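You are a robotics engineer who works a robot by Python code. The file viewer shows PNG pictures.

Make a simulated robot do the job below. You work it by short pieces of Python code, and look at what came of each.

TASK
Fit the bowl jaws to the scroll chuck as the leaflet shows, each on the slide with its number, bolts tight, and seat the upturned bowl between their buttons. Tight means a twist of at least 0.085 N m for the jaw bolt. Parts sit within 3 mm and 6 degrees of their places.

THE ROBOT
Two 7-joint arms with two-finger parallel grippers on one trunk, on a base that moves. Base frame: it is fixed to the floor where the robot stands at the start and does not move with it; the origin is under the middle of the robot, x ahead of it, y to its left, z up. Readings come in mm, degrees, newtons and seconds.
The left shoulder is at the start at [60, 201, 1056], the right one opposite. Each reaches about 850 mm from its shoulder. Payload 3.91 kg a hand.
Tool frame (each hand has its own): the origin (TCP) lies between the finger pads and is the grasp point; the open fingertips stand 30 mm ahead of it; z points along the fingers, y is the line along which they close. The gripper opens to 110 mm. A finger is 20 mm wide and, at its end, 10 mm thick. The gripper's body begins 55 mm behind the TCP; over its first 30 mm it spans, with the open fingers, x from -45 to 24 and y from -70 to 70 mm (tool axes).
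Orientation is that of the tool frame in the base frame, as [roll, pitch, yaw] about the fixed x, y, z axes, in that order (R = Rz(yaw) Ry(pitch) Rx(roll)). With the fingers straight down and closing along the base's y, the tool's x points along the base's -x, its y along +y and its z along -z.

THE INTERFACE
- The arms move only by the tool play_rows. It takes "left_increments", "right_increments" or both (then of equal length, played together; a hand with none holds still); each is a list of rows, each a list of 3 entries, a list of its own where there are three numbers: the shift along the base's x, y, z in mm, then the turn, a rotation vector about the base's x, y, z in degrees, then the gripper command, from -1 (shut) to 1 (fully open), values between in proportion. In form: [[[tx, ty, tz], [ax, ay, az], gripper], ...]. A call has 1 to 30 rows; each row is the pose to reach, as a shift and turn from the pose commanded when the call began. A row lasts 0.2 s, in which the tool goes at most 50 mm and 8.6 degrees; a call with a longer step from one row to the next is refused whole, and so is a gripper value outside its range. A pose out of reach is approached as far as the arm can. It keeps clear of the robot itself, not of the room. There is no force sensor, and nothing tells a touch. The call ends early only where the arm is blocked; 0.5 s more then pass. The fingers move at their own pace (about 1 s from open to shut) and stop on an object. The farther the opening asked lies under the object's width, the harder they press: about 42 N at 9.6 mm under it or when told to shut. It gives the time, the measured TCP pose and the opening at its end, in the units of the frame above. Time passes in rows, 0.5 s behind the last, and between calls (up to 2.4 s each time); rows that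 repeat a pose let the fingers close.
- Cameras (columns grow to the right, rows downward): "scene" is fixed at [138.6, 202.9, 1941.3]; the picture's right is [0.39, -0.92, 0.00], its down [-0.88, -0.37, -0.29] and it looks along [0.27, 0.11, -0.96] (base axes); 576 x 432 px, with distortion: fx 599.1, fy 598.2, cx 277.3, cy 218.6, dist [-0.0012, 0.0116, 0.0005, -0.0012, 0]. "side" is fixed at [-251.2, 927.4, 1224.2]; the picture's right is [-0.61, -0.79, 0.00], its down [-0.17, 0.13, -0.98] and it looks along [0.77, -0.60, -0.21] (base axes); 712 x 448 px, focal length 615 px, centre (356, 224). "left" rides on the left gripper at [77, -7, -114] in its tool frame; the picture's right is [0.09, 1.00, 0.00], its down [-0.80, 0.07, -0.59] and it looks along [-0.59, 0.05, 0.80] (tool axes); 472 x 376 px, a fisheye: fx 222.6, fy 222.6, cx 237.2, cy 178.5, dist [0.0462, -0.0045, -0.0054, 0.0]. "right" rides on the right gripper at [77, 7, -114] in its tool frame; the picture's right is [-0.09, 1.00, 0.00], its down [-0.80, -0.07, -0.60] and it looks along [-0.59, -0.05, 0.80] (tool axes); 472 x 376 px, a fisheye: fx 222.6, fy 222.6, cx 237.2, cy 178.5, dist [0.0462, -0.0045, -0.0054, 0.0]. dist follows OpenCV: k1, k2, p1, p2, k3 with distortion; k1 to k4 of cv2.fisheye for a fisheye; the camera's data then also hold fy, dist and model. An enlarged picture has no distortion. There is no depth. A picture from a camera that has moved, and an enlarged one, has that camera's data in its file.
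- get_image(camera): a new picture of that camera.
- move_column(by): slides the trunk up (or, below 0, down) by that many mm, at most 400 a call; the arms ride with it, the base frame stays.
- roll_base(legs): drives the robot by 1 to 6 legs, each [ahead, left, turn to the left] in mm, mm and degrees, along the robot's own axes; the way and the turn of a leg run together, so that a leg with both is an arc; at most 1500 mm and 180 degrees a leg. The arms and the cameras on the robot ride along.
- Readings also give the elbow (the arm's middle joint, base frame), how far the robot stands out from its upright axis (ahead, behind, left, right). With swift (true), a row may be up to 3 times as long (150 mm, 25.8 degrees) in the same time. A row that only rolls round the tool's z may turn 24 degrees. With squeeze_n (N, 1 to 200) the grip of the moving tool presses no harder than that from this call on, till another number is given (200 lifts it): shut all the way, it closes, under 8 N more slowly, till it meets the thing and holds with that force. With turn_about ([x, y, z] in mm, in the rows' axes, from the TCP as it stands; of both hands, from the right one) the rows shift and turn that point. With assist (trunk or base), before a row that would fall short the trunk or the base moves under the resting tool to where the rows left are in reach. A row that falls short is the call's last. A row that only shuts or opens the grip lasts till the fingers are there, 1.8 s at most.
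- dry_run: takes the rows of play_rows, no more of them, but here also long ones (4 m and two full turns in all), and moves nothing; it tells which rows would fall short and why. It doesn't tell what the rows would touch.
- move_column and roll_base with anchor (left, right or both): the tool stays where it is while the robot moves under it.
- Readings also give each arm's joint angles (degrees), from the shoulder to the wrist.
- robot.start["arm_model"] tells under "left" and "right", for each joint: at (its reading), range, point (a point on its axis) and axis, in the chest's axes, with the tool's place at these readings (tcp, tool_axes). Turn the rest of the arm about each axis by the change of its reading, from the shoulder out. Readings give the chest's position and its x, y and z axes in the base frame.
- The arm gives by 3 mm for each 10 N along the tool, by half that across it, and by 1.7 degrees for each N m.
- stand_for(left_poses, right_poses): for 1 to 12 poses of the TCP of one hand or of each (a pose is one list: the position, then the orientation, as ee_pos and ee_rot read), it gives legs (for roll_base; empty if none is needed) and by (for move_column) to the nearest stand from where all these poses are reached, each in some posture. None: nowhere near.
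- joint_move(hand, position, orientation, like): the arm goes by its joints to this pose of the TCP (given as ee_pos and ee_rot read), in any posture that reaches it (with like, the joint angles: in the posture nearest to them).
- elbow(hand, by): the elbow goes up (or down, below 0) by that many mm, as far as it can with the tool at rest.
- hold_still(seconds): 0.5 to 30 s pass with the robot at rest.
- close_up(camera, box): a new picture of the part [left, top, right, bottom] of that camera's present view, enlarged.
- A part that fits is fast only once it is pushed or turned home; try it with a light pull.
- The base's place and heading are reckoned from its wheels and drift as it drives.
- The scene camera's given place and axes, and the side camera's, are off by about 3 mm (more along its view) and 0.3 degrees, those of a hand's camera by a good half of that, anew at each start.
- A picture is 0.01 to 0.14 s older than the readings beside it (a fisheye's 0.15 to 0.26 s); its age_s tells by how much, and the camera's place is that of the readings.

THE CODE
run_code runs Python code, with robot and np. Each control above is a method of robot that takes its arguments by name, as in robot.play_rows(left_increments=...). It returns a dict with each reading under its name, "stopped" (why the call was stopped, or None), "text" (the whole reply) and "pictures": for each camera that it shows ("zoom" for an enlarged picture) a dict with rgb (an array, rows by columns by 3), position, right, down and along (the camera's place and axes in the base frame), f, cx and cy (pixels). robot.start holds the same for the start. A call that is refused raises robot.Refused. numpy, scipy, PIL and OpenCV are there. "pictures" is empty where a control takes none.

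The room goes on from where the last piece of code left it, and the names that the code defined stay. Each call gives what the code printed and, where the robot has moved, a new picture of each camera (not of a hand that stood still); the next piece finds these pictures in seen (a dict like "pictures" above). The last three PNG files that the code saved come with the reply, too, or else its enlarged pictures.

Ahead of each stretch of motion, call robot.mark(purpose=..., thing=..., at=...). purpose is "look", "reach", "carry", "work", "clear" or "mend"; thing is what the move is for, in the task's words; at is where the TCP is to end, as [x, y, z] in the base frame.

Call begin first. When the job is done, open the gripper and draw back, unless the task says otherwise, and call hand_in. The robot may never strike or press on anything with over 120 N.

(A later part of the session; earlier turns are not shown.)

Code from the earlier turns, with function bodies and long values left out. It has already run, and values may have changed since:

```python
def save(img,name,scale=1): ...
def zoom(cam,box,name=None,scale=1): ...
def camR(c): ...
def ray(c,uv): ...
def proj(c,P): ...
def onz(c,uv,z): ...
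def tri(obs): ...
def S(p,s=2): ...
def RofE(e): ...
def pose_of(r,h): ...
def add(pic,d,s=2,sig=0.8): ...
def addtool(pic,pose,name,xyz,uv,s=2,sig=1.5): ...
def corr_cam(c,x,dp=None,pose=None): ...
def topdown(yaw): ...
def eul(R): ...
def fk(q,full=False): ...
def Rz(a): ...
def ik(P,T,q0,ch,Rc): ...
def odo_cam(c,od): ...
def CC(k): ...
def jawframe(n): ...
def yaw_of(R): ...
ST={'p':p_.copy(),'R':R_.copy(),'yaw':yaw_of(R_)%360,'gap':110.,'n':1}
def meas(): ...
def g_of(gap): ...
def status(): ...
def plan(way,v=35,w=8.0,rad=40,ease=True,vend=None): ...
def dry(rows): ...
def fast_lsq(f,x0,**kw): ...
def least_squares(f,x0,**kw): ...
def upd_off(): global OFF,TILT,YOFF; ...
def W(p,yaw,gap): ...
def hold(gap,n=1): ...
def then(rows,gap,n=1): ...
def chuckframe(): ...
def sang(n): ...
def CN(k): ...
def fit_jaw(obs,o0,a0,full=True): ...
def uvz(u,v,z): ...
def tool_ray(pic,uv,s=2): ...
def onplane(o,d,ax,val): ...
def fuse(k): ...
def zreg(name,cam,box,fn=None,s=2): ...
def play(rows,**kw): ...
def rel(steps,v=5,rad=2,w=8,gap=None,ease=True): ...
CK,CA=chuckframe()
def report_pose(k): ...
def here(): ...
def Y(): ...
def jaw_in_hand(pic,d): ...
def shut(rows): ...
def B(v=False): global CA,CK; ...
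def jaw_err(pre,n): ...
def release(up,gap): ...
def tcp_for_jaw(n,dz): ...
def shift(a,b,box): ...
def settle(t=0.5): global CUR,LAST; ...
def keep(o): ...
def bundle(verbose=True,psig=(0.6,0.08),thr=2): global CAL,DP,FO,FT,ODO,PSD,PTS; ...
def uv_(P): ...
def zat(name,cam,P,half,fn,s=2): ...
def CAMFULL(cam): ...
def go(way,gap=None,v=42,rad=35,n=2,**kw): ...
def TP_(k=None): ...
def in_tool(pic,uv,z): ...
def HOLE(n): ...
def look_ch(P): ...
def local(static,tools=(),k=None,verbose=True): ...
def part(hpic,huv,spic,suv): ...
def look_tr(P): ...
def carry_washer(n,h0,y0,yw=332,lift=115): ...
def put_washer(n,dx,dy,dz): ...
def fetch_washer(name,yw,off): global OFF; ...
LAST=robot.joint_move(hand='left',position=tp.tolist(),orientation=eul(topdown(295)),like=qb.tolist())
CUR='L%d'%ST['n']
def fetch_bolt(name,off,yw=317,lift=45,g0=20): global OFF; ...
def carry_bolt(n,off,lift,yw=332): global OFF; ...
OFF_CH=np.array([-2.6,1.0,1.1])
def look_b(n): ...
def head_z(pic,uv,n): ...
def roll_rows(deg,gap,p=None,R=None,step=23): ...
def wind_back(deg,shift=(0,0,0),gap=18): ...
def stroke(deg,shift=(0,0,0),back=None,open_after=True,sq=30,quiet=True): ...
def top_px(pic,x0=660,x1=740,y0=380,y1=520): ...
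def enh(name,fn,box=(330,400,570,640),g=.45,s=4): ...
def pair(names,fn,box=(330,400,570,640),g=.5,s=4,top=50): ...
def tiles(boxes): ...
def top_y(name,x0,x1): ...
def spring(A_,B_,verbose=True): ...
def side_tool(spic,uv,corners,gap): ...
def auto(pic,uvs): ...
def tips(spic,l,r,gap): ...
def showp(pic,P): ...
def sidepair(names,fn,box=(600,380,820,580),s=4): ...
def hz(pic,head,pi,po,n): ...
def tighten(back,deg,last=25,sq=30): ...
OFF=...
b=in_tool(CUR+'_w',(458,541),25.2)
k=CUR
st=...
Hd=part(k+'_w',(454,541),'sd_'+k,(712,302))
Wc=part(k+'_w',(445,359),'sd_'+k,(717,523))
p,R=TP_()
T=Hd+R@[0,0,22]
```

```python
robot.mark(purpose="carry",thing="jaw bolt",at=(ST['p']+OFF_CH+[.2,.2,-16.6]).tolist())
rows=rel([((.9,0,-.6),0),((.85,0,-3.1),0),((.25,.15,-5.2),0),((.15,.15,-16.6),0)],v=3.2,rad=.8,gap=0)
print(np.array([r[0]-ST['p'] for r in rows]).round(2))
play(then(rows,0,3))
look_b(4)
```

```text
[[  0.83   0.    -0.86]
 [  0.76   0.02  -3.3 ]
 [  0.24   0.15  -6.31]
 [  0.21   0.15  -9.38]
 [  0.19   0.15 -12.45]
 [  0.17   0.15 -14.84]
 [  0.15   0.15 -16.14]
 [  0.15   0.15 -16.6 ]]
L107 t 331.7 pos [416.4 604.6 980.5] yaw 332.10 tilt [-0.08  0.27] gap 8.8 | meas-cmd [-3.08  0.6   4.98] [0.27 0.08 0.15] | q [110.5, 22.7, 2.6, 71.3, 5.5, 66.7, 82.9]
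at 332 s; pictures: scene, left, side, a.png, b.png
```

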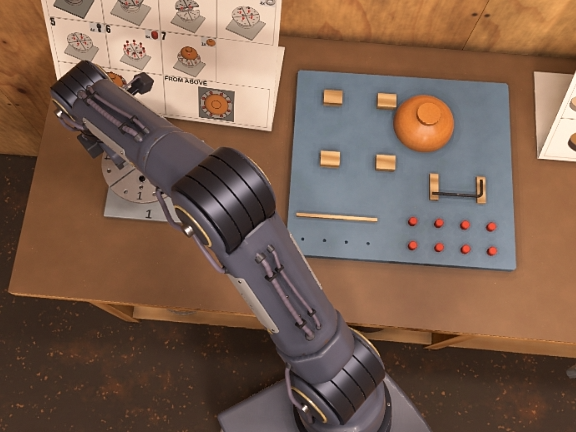

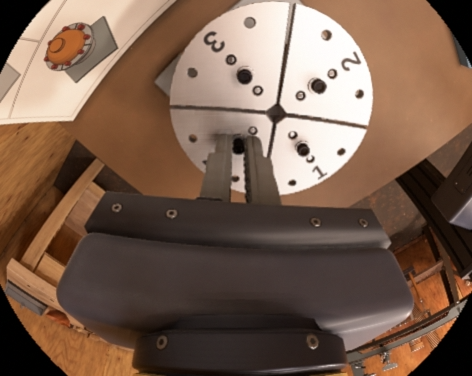

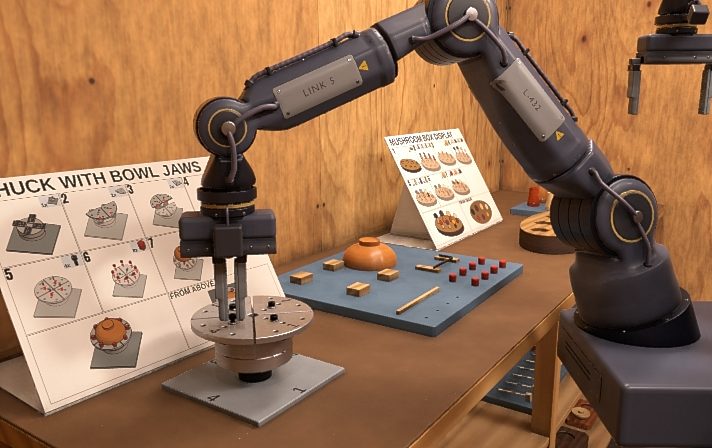

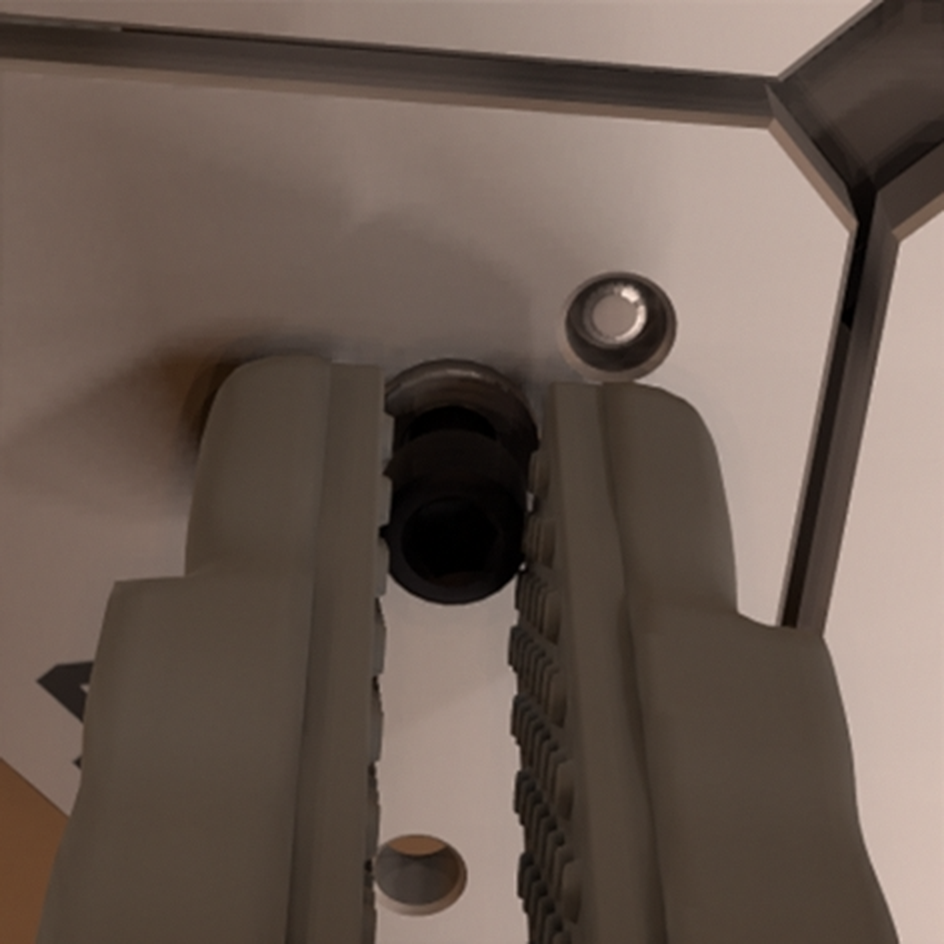

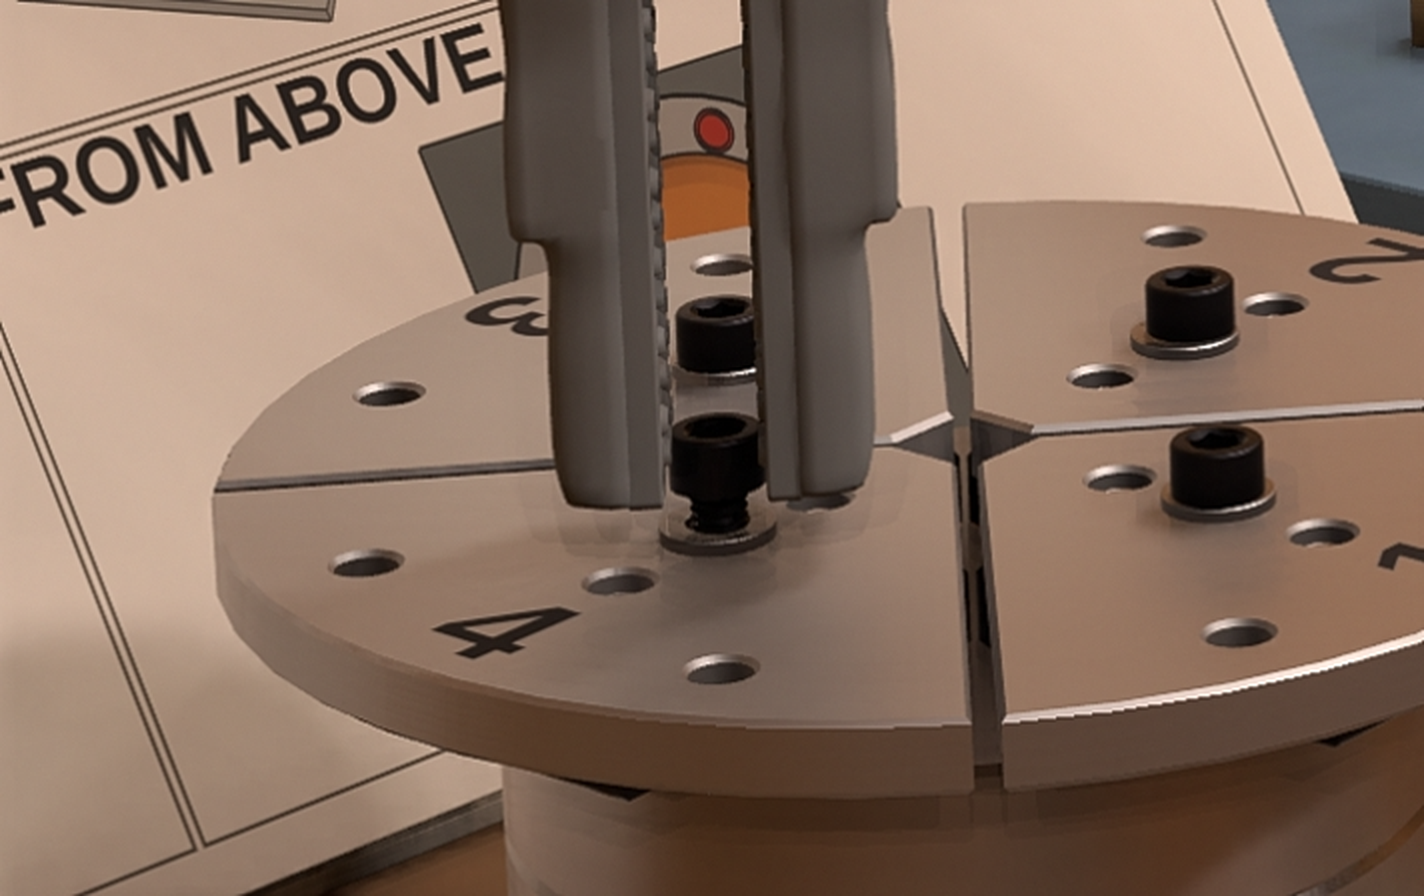

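```python
k=CUR
st=[auto(k+'_w',[(618,326),(419,874)])]
local(st,tips('sd_'+k,(662,508),(769,500),8.8))
Hd=part(k+'_w',(453,541),'sd_'+k,(715,426));print('head-hole',Hd-HOLE(4), head_z('sd_'+k,(715,426),4))
```

```text
pose fit max px 0.275223483977868 [-0.08 -0.05 -0.68 -0.03 -0.04 -0.05]
L107 true [416.39 604.93 978.96] true-cmd [-3.09  0.93  3.44] true-ee [-0.01  0.33 -1.54]
part [416.77 604.87 953.68] miss [0.06, 0.06] in tool [ 0.43 -0.01 25.29]
head-hole [ 0.18  0.09 12.25] (np.float64(12.3), array([0.04, 0.09]))
at 332 s; pictures: none, as the robot has not moved
```

```python
robot.mark(purpose="work",thing="jaw bolt",at=(ST['p']+OFF_CH).tolist())
play(then(then(roll_rows(250,0),0,1),18,1),squeeze_n=30)
print([l for l in LAST['text'].split('\n') if 'allow' in l])
zreg(CUR+'_w','left',[200,105,280,185],'c.png')
stroke(344,shift=(0,0,-.6),quiet=False)
print([l for l in LAST['text'].split('\n') if 'allow' in l])
zreg(CUR+'_w','left',[200,105,280,185],'a.png')
```

```text
L108 t 335.1 pos [418.1 604.9 976.5] yaw 82.10 tilt [-0.03 -0.2 ] gap 17.6 | meas-cmd [-1.38  0.9   0.98] [-0.2   0.03  0.15] | q [118.6, 23.6, 15.0, 71.1, -0.6, 66.7, -163.2]
["left joints allow a turn about the tool's z of: [10.0, -360.0]"]
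L109 t 340.1 pos [417.6 604.1 976.1] yaw 426.20 tilt [ 0.09 -0.04] gap 8.7 | meas-cmd [-1.88  0.1   1.18] [-0.04 -0.09  0.25] | q [78.9, 29.0, -48.3, 71.3, 32.9, 71.9, 160.7]
L110 t 344.0 pos [417.4 603.2 975.7] yaw 81.70 tilt [-0.18  0.13] gap 18.7 | meas-cmd [-2.08 -0.8   0.78] [ 0.13  0.18 -0.25] | q [117.3, 23.2, 13.0, 71.7, 0.3, 66.1, -164.1]
["left joints allow a turn about the tool's z of: [10.0, -360.0]"]
at 344 s; pictures: scene, left, side, c.png, a.png
```

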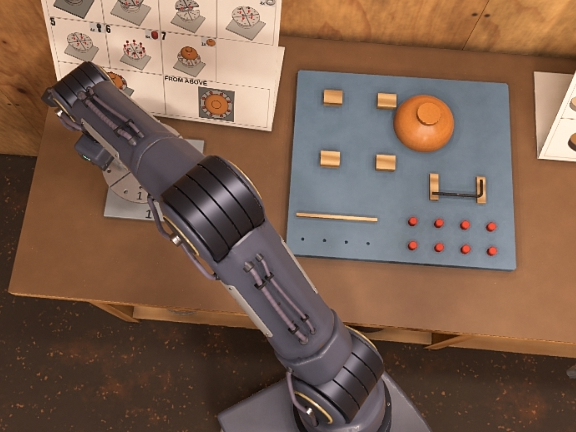

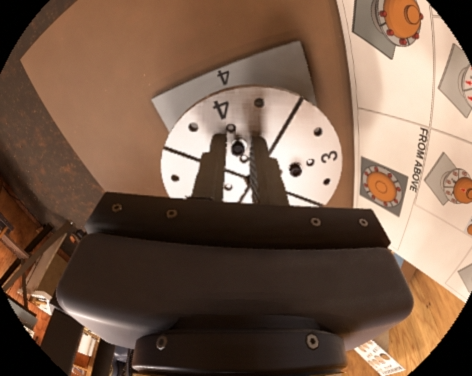

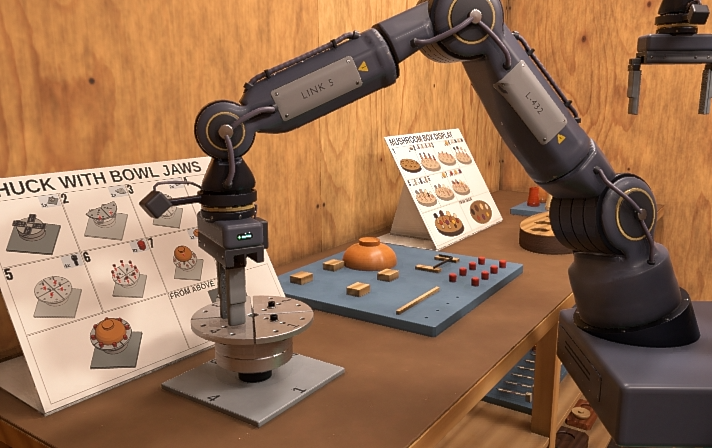

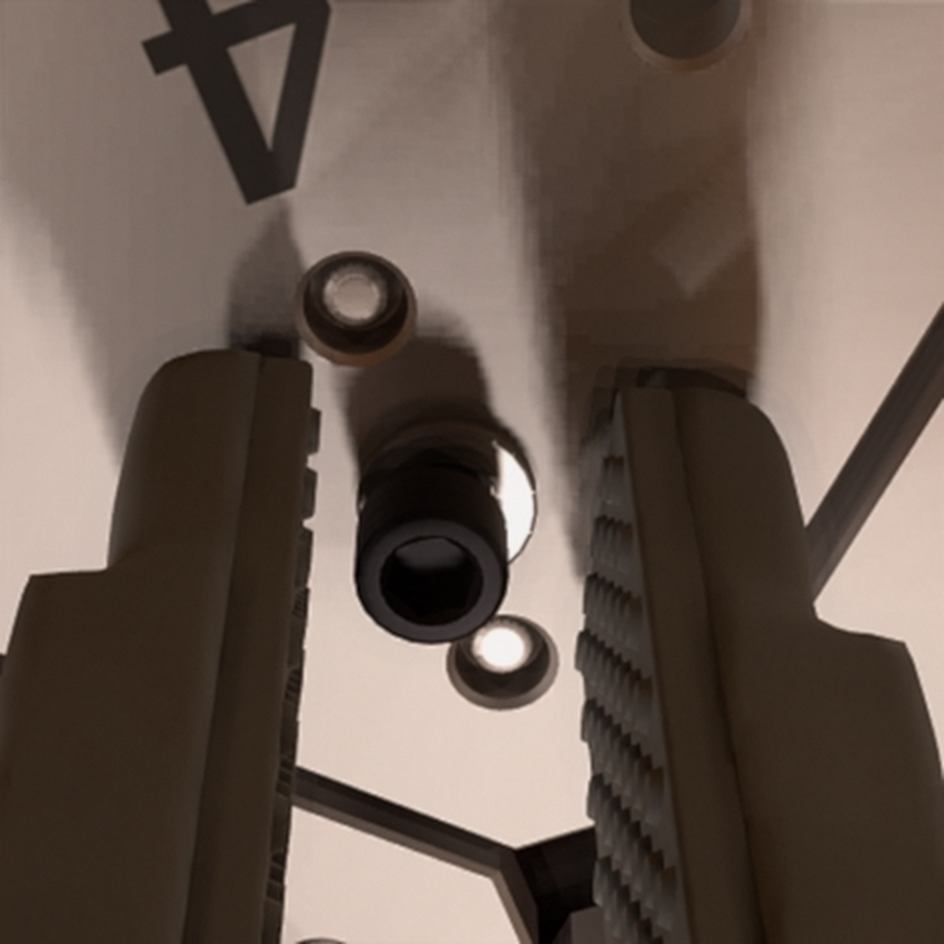

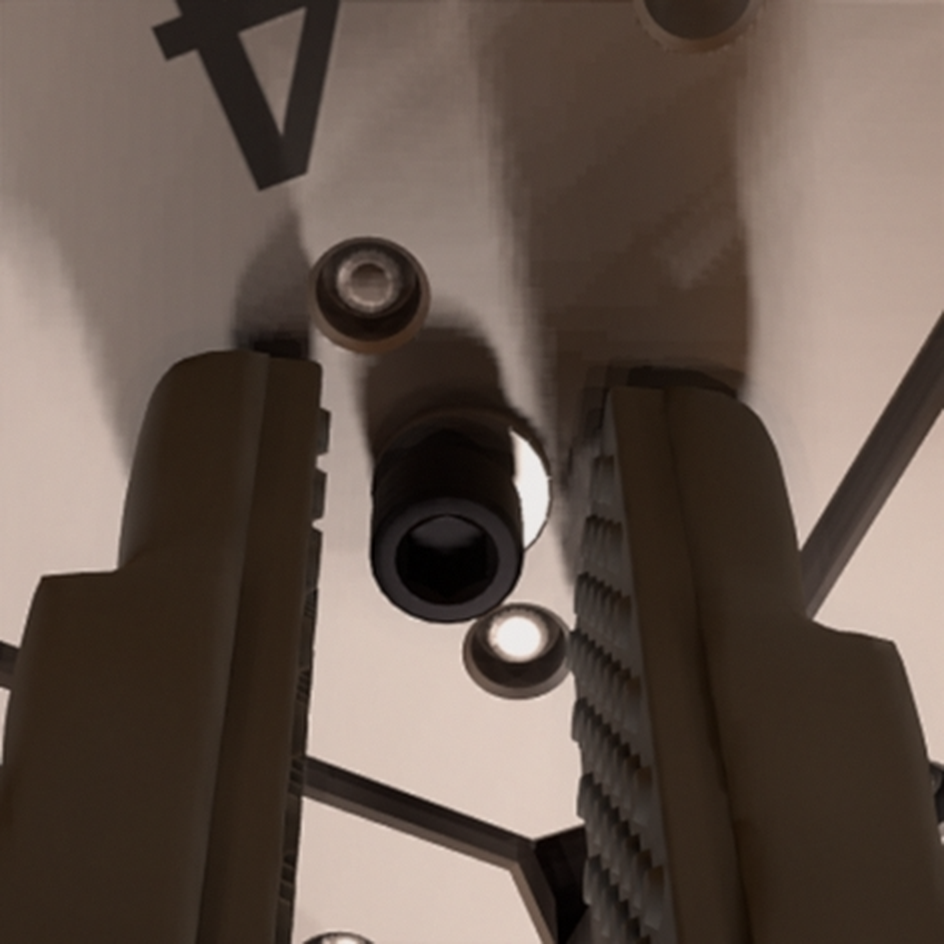

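```python
hz('L108_w',(431,579),(502,662),(356,308),4);hz('L110_w',(447,559),(517,651),(369,294),4)
for i in range(3): stroke(348)
zreg(CUR+'_w','left',[200,105,280,185],'b.png')
tighten(348,348)
```

```text
head top above jaw 11.6 side miss [-0.04  0.  ] scale 1.014
head top above jaw 10.76 side miss [ 0.07 -0.  ] scale 1.011
L112 t 353.3 pos [417.  604.1 977.5] yaw 81.90 tilt [-0.21 -0.07] gap 17.6 | meas-cmd [-2.48  0.1   2.58] [-0.07  0.21 -0.05] | q [117.7, 23.4, 13.7, 71.1, -0.1, 66.7, -163.6]
L114 t 363.0 pos [417.2 604.  975. ] yaw 82.00 tilt [-0.23 -0.17] gap 18.0 | meas-cmd [-2.28 -0.    0.08] [-0.17  0.23  0.05] | q [117.6, 23.5, 13.6, 71.3, -0.1, 66.5, -163.6]
L116 t 372.5 pos [417.8 602.1 975.5] yaw 81.80 tilt [ 0.08 -0.11] gap 17.8 | meas-cmd [-1.68 -1.9   0.58] [-0.11 -0.08 -0.15] | q [118.0, 23.5, 14.0, 71.4, 0.0, 66.4, -163.8]
L119 t 381.8 pos [416.3 603.8 976.3] yaw 82.30 tilt [-0.17  0.22] gap 8.6 | meas-cmd [-3.18 -0.2   1.38] [0.23 0.17 0.35] | q [117.5, 23.3, 13.3, 71.6, 0.1, 66.1, -163.4]
at 382 s; pictures: scene, left, side, b.png, a.png, c.png
```

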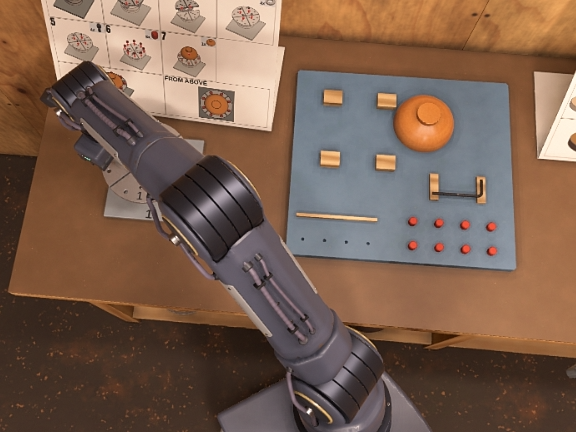

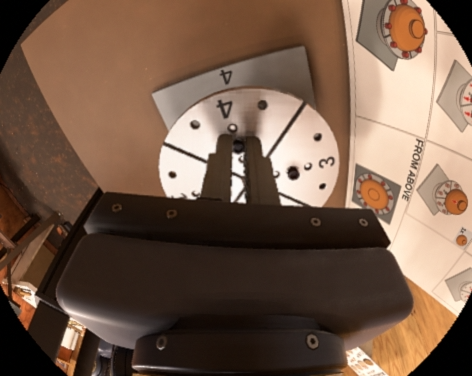

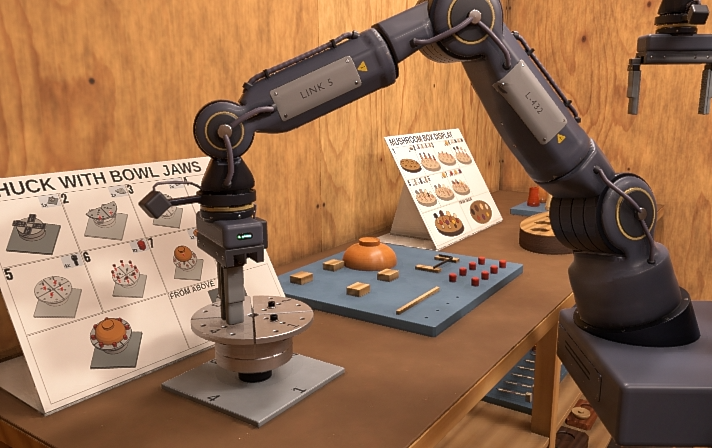

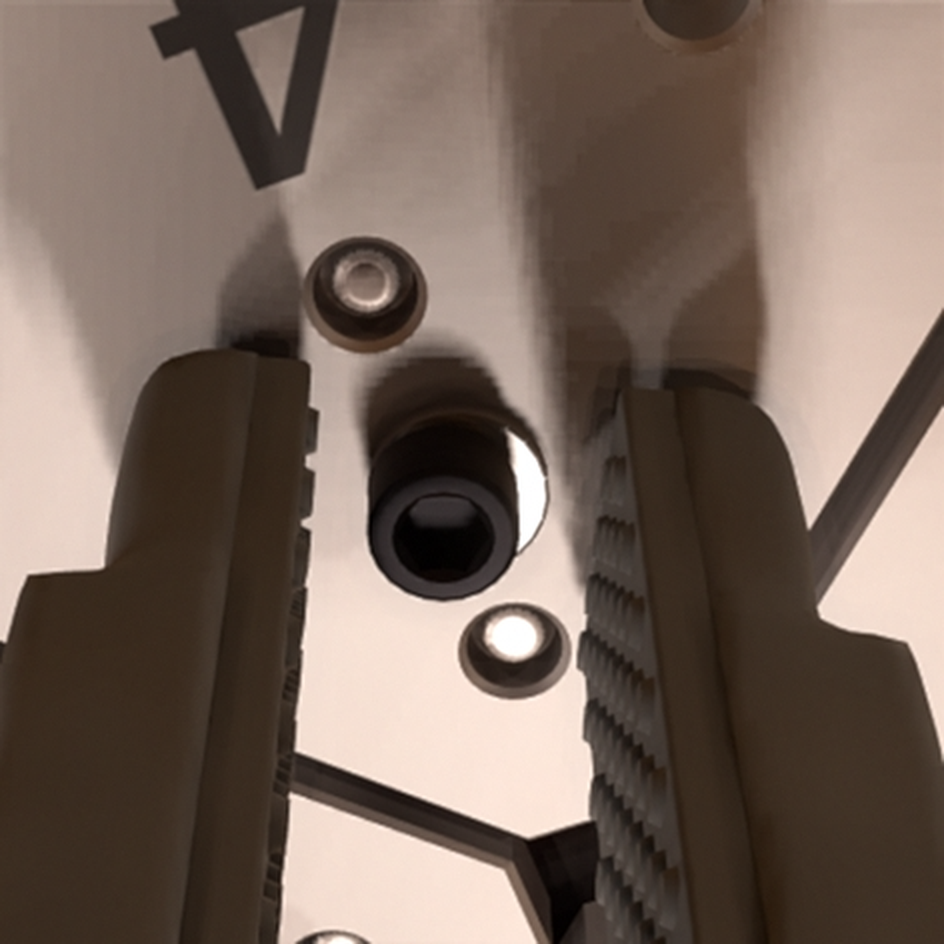

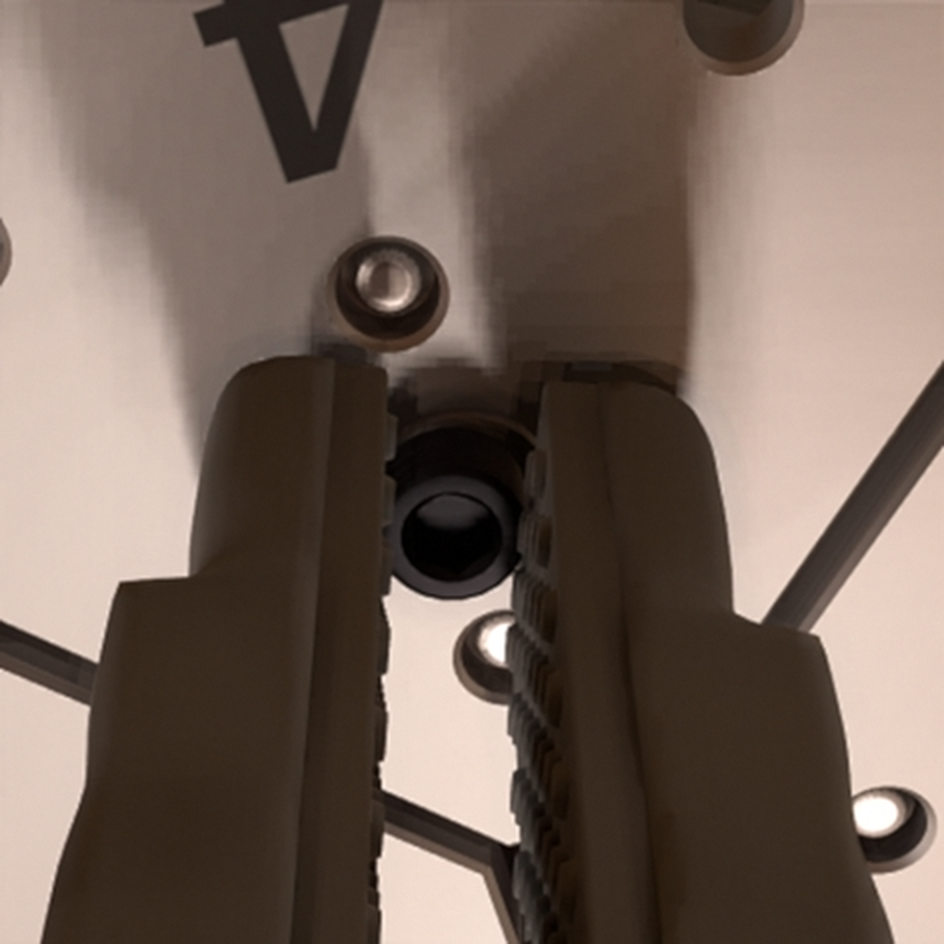

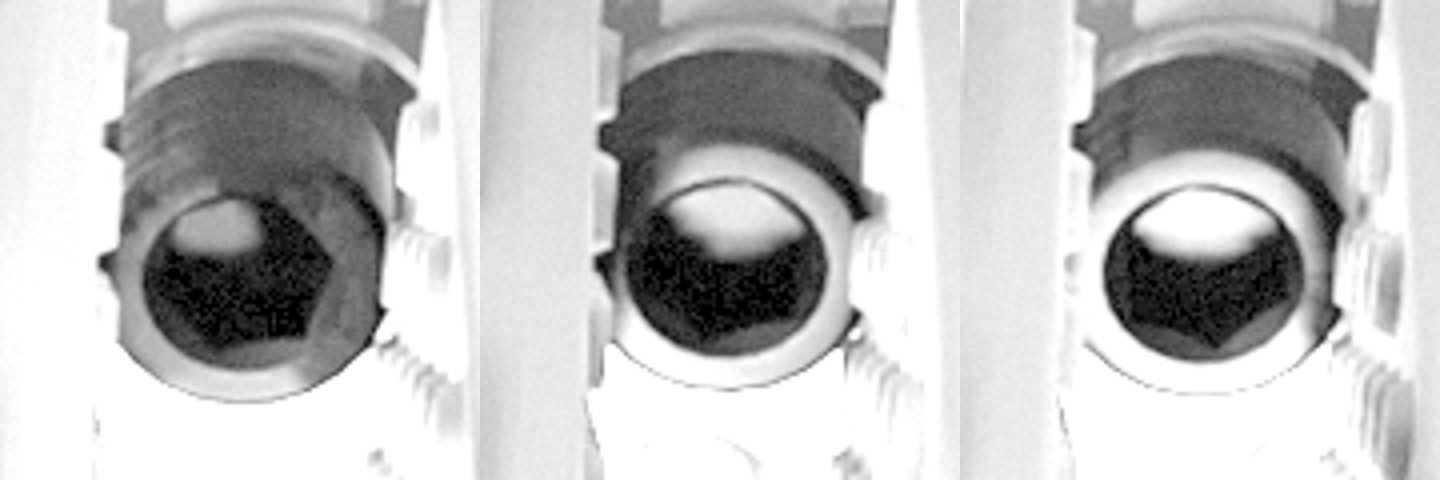

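```python
z=zoom('side',[90,228,170,300],'a.png',1)
z=zoom('side',[20,235,100,320],'b.png',1)
z=zoom('scene',[95,10,235,125],'c.png',2)
for n in ['k%d'%i for i in range(1,9)]+['J%d%s'%(i,s) for i in range(1,5) for s in 'ab']: print(n,PTS[n],uv_(PTS[n]))
```

```text
k1 [526.28  87.38 881.54] [526.36 -86.89 881.54]
k2 [541.29  41.88 881.57] [ 525.91 -134.8   881.57]
k3 [556.43  -3.55 881.52] [ 525.6  -182.68  881.52]
k4 [571.51 -49.09 881.54] [ 525.19 -230.65  881.54]
k5 [482.71  72.86 881.52] [480.44 -86.58 881.52]
k6 [497.79  27.46 881.53] [ 480.08 -134.43  881.53]
k7 [512.91 -18.1  881.52] [ 479.71 -182.43  881.52]
k8 [528.01 -63.57 881.57] [ 479.35 -230.34  881.57]
J1a [376.37 527.86 941.39] [526.4  378.41 941.39]
J1b [361.32 576.24 941.44] [527.75 429.06 941.44]
J2a [469.92 519.3  941.43] [612.2  340.16 941.43]
J2b [421.5  504.21 941.45] [561.5  341.47 941.45]
J3a [478.22 613.03 941.4 ] [650.27 426.21 941.4 ]
J3b [493.62 564.71 941.38] [649.27 375.51 941.38]
J4a [385.08 621.07 941.39] [564.69 463.84 941.39]
J4b [433.47 636.23 941.43] [615.38 462.6  941.43]
at 382 s; pictures: a.png, b.png, c.png
```

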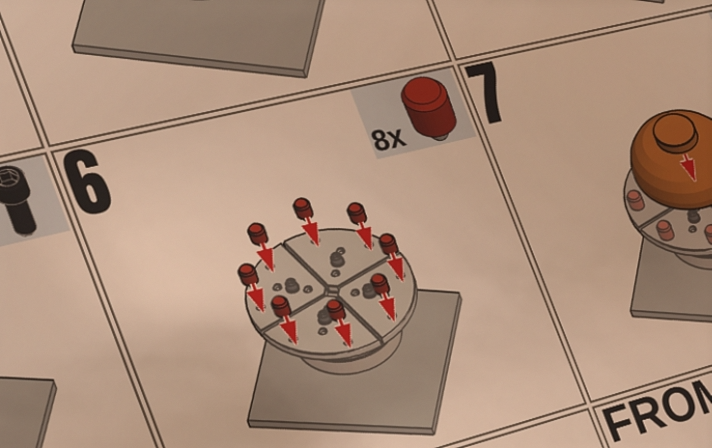

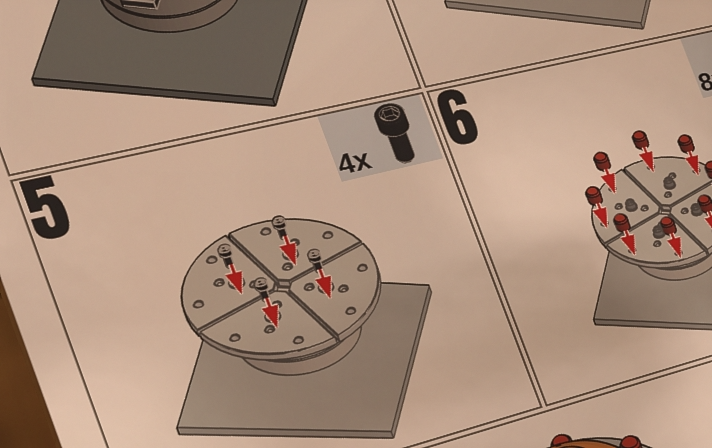

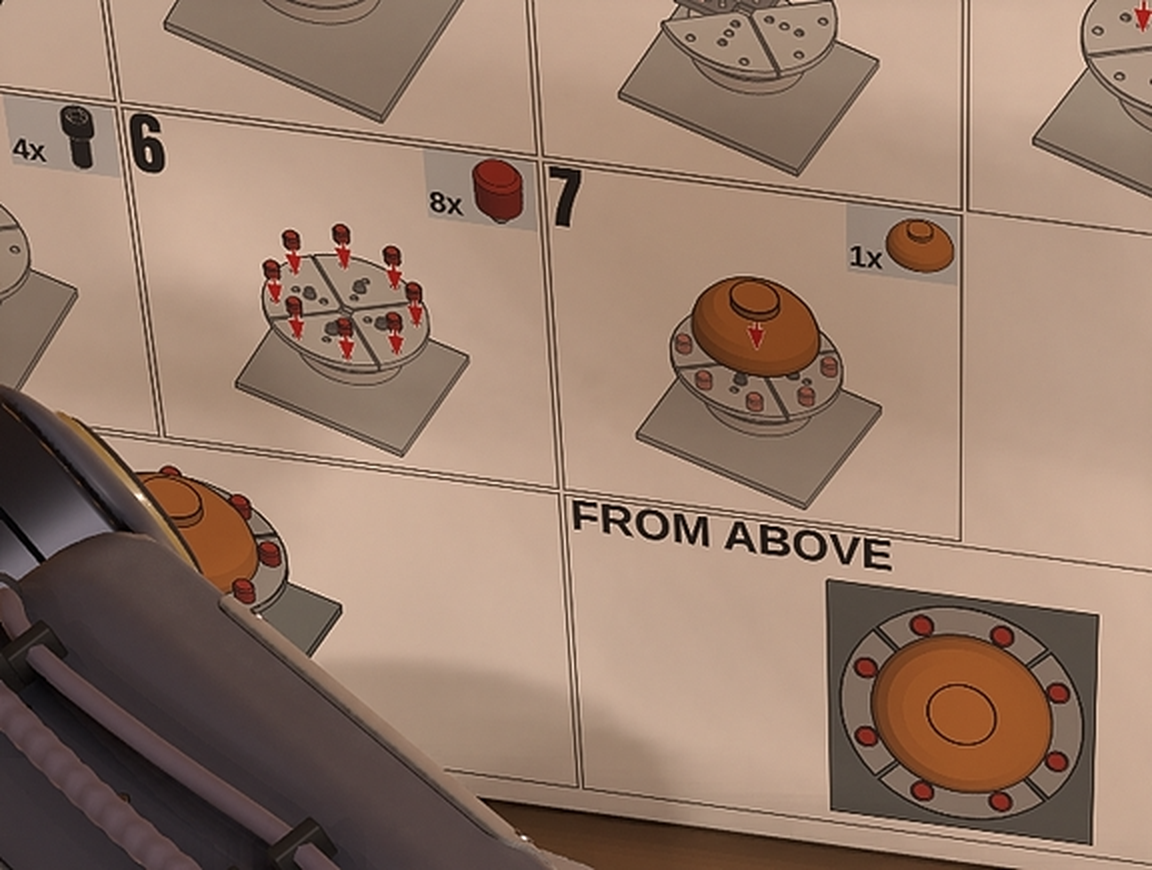

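```python
GZ=20.3
def btn_way(name,off,yw=152,lift=45,g0=26):
    global OFF
    OFF=OFF_CH.copy();h0=here();y0=Y();OFF=np.array(off,float)
    G=PTS[name]+[0,0,GZ]
    d=(h0-G);d[2]=0;d/=np.linalg.norm(d)
    return G,[(h0+[0,0,lift],y0,g0),(G+d*70+[0,0,112],yw,26),(G+[0,0,45],yw,26),(G,yw,26)]
G,way=btn_way('k1',[-2,.1,.5],g0=20)
rows=plan([W(*w) for w in way],v=45,rad=35)
print(np.array([np.r_[r[0],yaw_of(r[1]),r[2]] for r in rows]).round(0))
dry(rows)
G,way=btn_way('k8',[-2,.1,.5],g0=20)
dry(plan([W(*w) for w in way],v=45,rad=35))
```

```text
[[ 419.  604.  992.   82.    8.]
 [ 422.  588. 1018.   85.   19.]
 [ 431.  546. 1020.   91.   21.]
 [ 440.  503. 1019.   98.   21.]
 [ 449.  461. 1018.  104.   22.]
 [ 458.  419. 1018.  111.   22.]
 [ 467.  376. 1017.  118.   23.]
 [ 476.  334. 1016.  124.   24.]
 [ 485.  292. 1016.  131.   24.]
 [ 494.  250. 1015.  137.   25.]
 [ 503.  207. 1014.  144.   25.]
 [ 512.  165. 1010.  150.   26.]
 [ 519.  130.  988.  152.   26.]
 [ 526.  100.  957.  152.   26.]
 [ 528.   87.  926.  152.   26.]
 [ 528.   87.  908.  152.   26.]
 [ 528.   87.  901.  152.   26.]]
17 every row is in reach
20 left hand would fall short: row 17, 18, 19, 20 (row 17: the arm would meet the other arm; short by 10.0 mm and 0.0 degrees; another posture of the arm reaches the last pose; with assist the robot looks for a place from which the rows are in reach)
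at 382 s; pictures: scene, side
```

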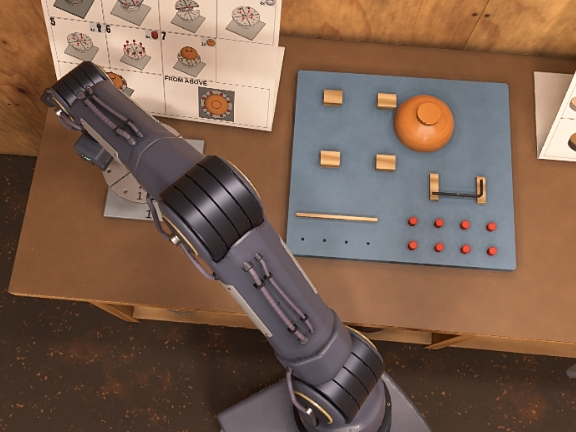

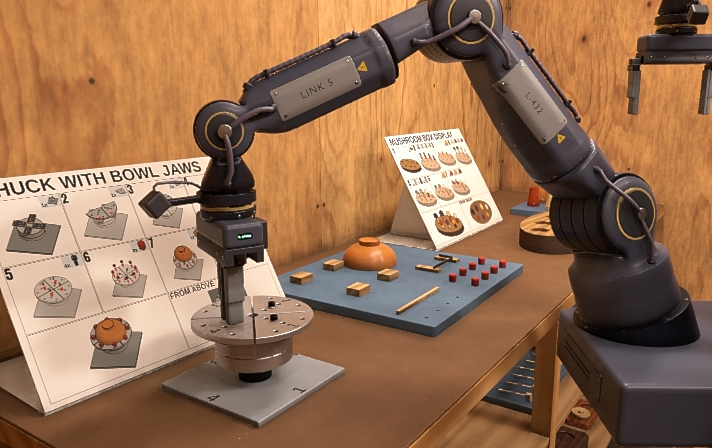

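```python
def fetch_btn(name,off,yw=152,lift=45,g0=26):
    G,way=btn_way(name,off,yw,lift,g0)
    robot.mark(purpose="reach",thing="button",at=G.tolist())
    go(way,v=45,n=3)
    zreg(CUR+'_w','left',[200,105,280,185],'a.png');zat('sd_'+CUR,'side',PTS[name],59,'b.png')
robot.mark(purpose="clear",thing="jaw bolt",at=(ST['p']+OFF_CH).tolist())
play(hold(22,1),quiet=True)
fetch_btn('k1',[-2,.1,.5],g0=22)
zat('ck_'+CUR,'side',CK+[0,0,15],59,'c.png')
```

```text
L121 t 387.2 pos [525.5  87.3 901.9] yaw 152.00 tilt [-0.18  0.09] gap 25.5 | meas-cmd [-2.78  0.02  0.56] [0.09 0.18 0.05] | q [73.6, 23.4, 55.5, 119.5, -51.5, 51.5, 25.7]
at 387 s; pictures: scene, left, side, a.png, b.png, c.png
```

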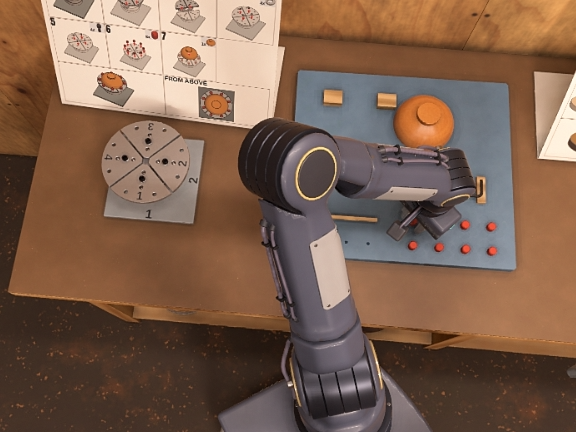

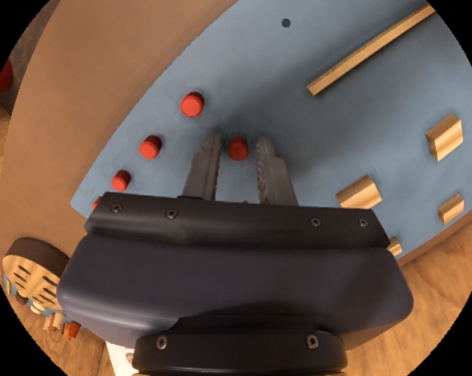

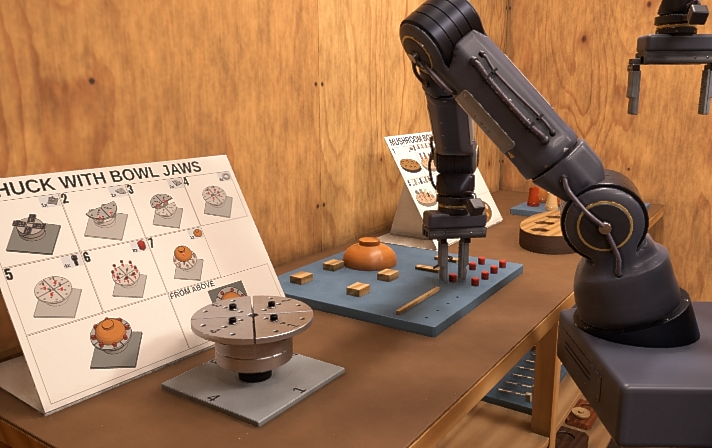

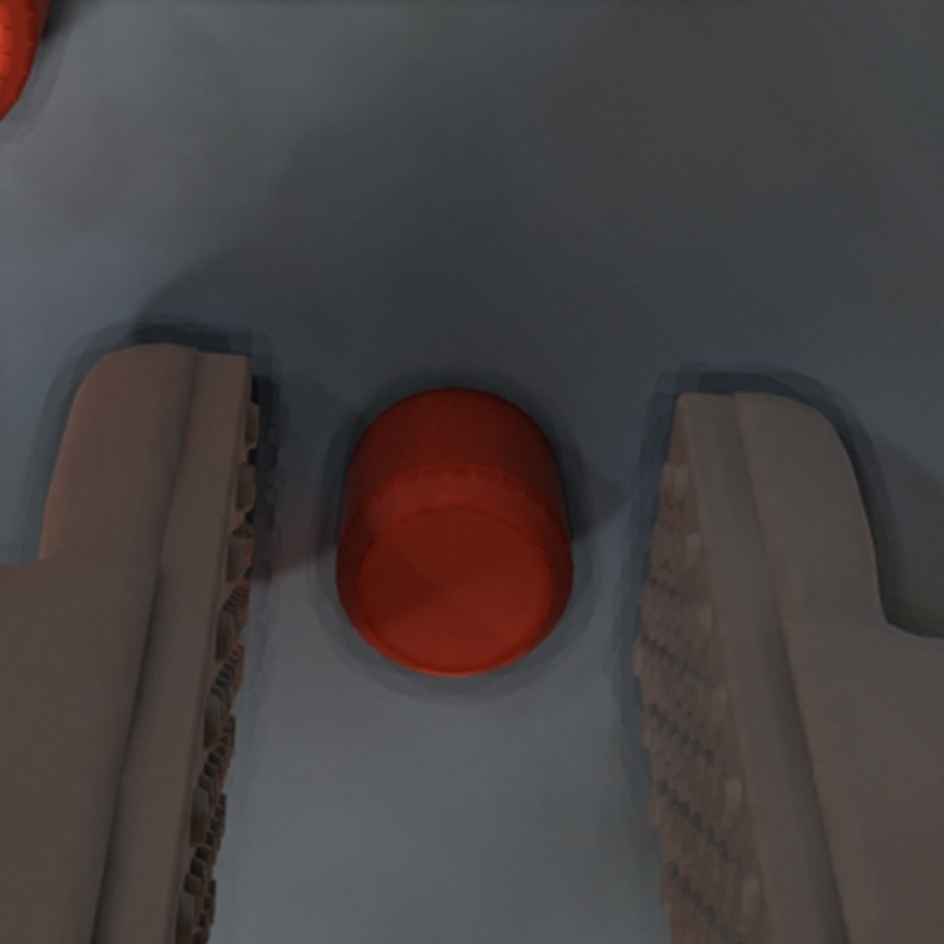

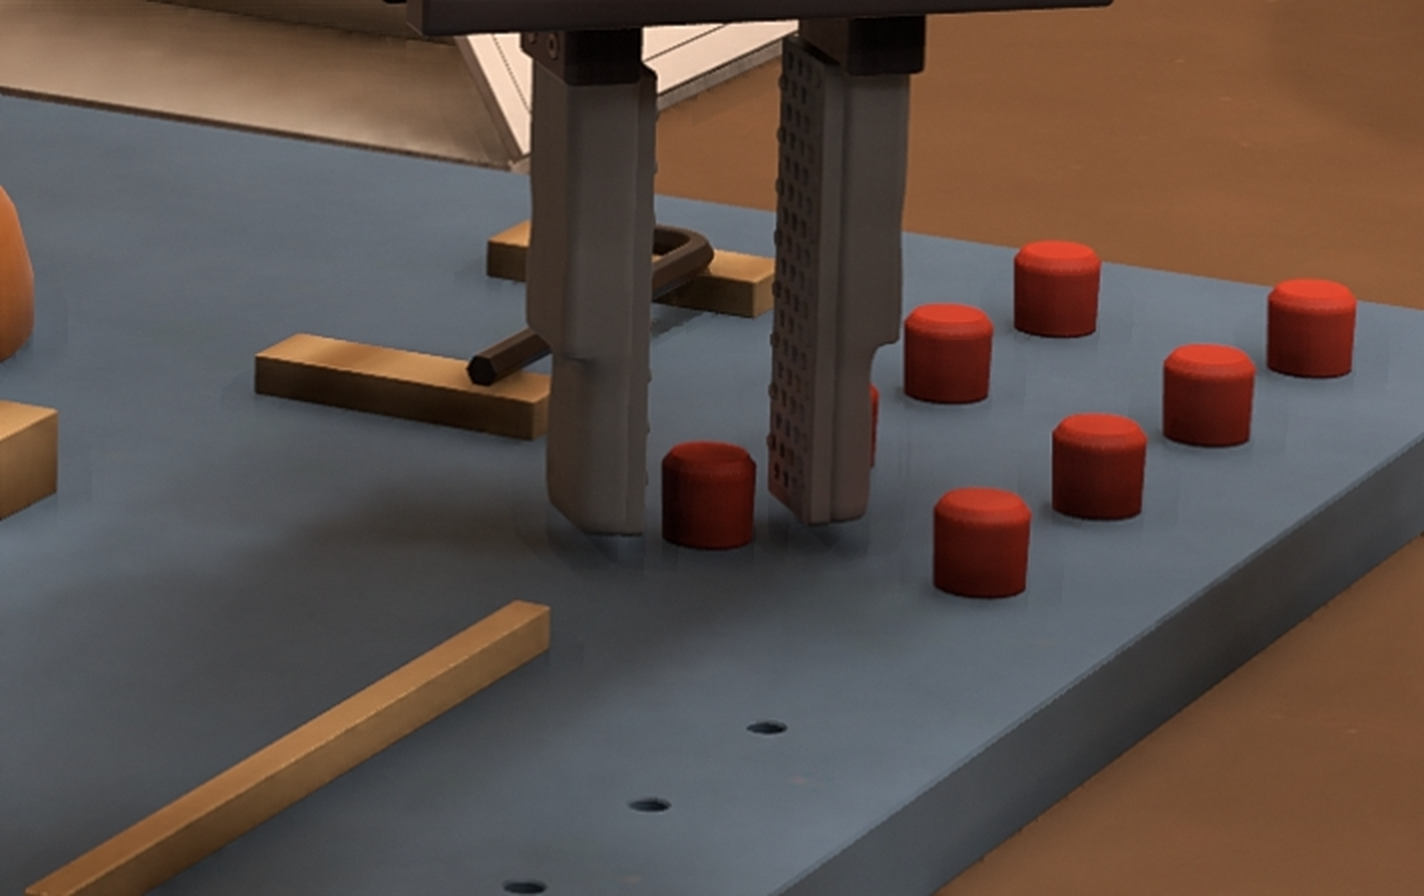

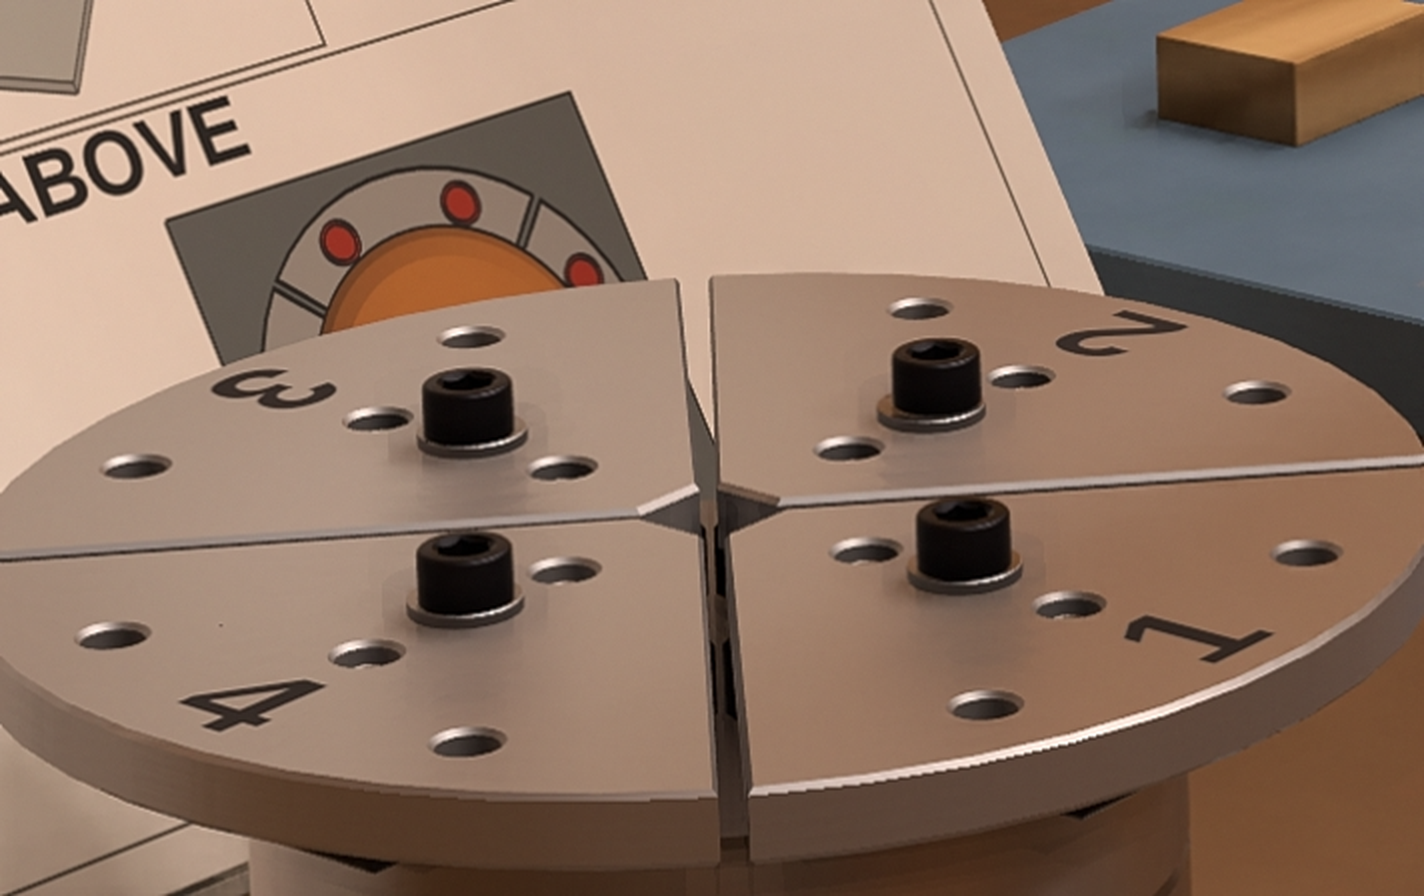

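```python
print(head_z('ck_'+CUR,(465,543),4))
b=in_tool(CUR+'_w',(454,588),GZ);print(b)
PTS['J2a']=PTS['J2a']+[.16,.26,0];PTS['J2b']=PTS['J2b']+[.21,.5,0];PTS['J2o']=PTS['J2o']+[.2,.33,0];PTS['J2i']=PTS['J2i']+[.2,.33,0]
def carry_btn(hole,off,bh,hover=14,yw=152,offc=None):
    global OFF
    OFF=np.array(off,float);h0=here();y0=Y();OFF=OFF_CH.copy() if offc is None else np.array(offc,float)
    P=PTS[hole]+[0,0,14.2+hover]-topdown(yw)@bh
    d=(h0-P);d[2]=0;d/=np.linalg.norm(d)
    robot.mark(purpose="carry",thing="button",at=(P-[0,0,hover]).tolist())
    go([(np.r_[h0[:2],1015],y0,0),(np.r_[(P+d*8)[:2],1028],yw,0),(P,yw,0)],gap=0,v=45,n=4,rad=40)
    look_ch(PTS[hole]+[0,0,10])
play(hold(0,1),squeeze_n=35)
if 11<LAST['left_finger_gap']<17:
    BH=np.array([b[0],0,GZ])
    carry_btn('J2a',[-2,.1,.5],BH,offc=[-2.5,.3,.6])
```

```text
(np.float64(7.44), array([-0.01, -0.03]))
[-0.12  0.01 20.3 ]
L122 t 388.5 pos [525.7  87.  902. ] yaw 151.70 tilt [0.05 0.09] gap 13.4 | meas-cmd [-2.58 -0.28  0.66] [ 0.09 -0.05 -0.25] | q [73.7, 23.3, 55.6, 119.6, -51.5, 51.3, 25.6]
L123 t 392.7 pos [470.7 519.7 989.1] yaw 151.90 tilt [-0.09  0.05] gap 13.4 | meas-cmd [-1.77  0.38 -0.23] [ 0.05  0.09 -0.05] | q [108.5, 14.0, 14.6, 83.3, -1.9, 63.1, -82.1]
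at 393 s; pictures: scene, left, side, a.png, b.png, c.png
```

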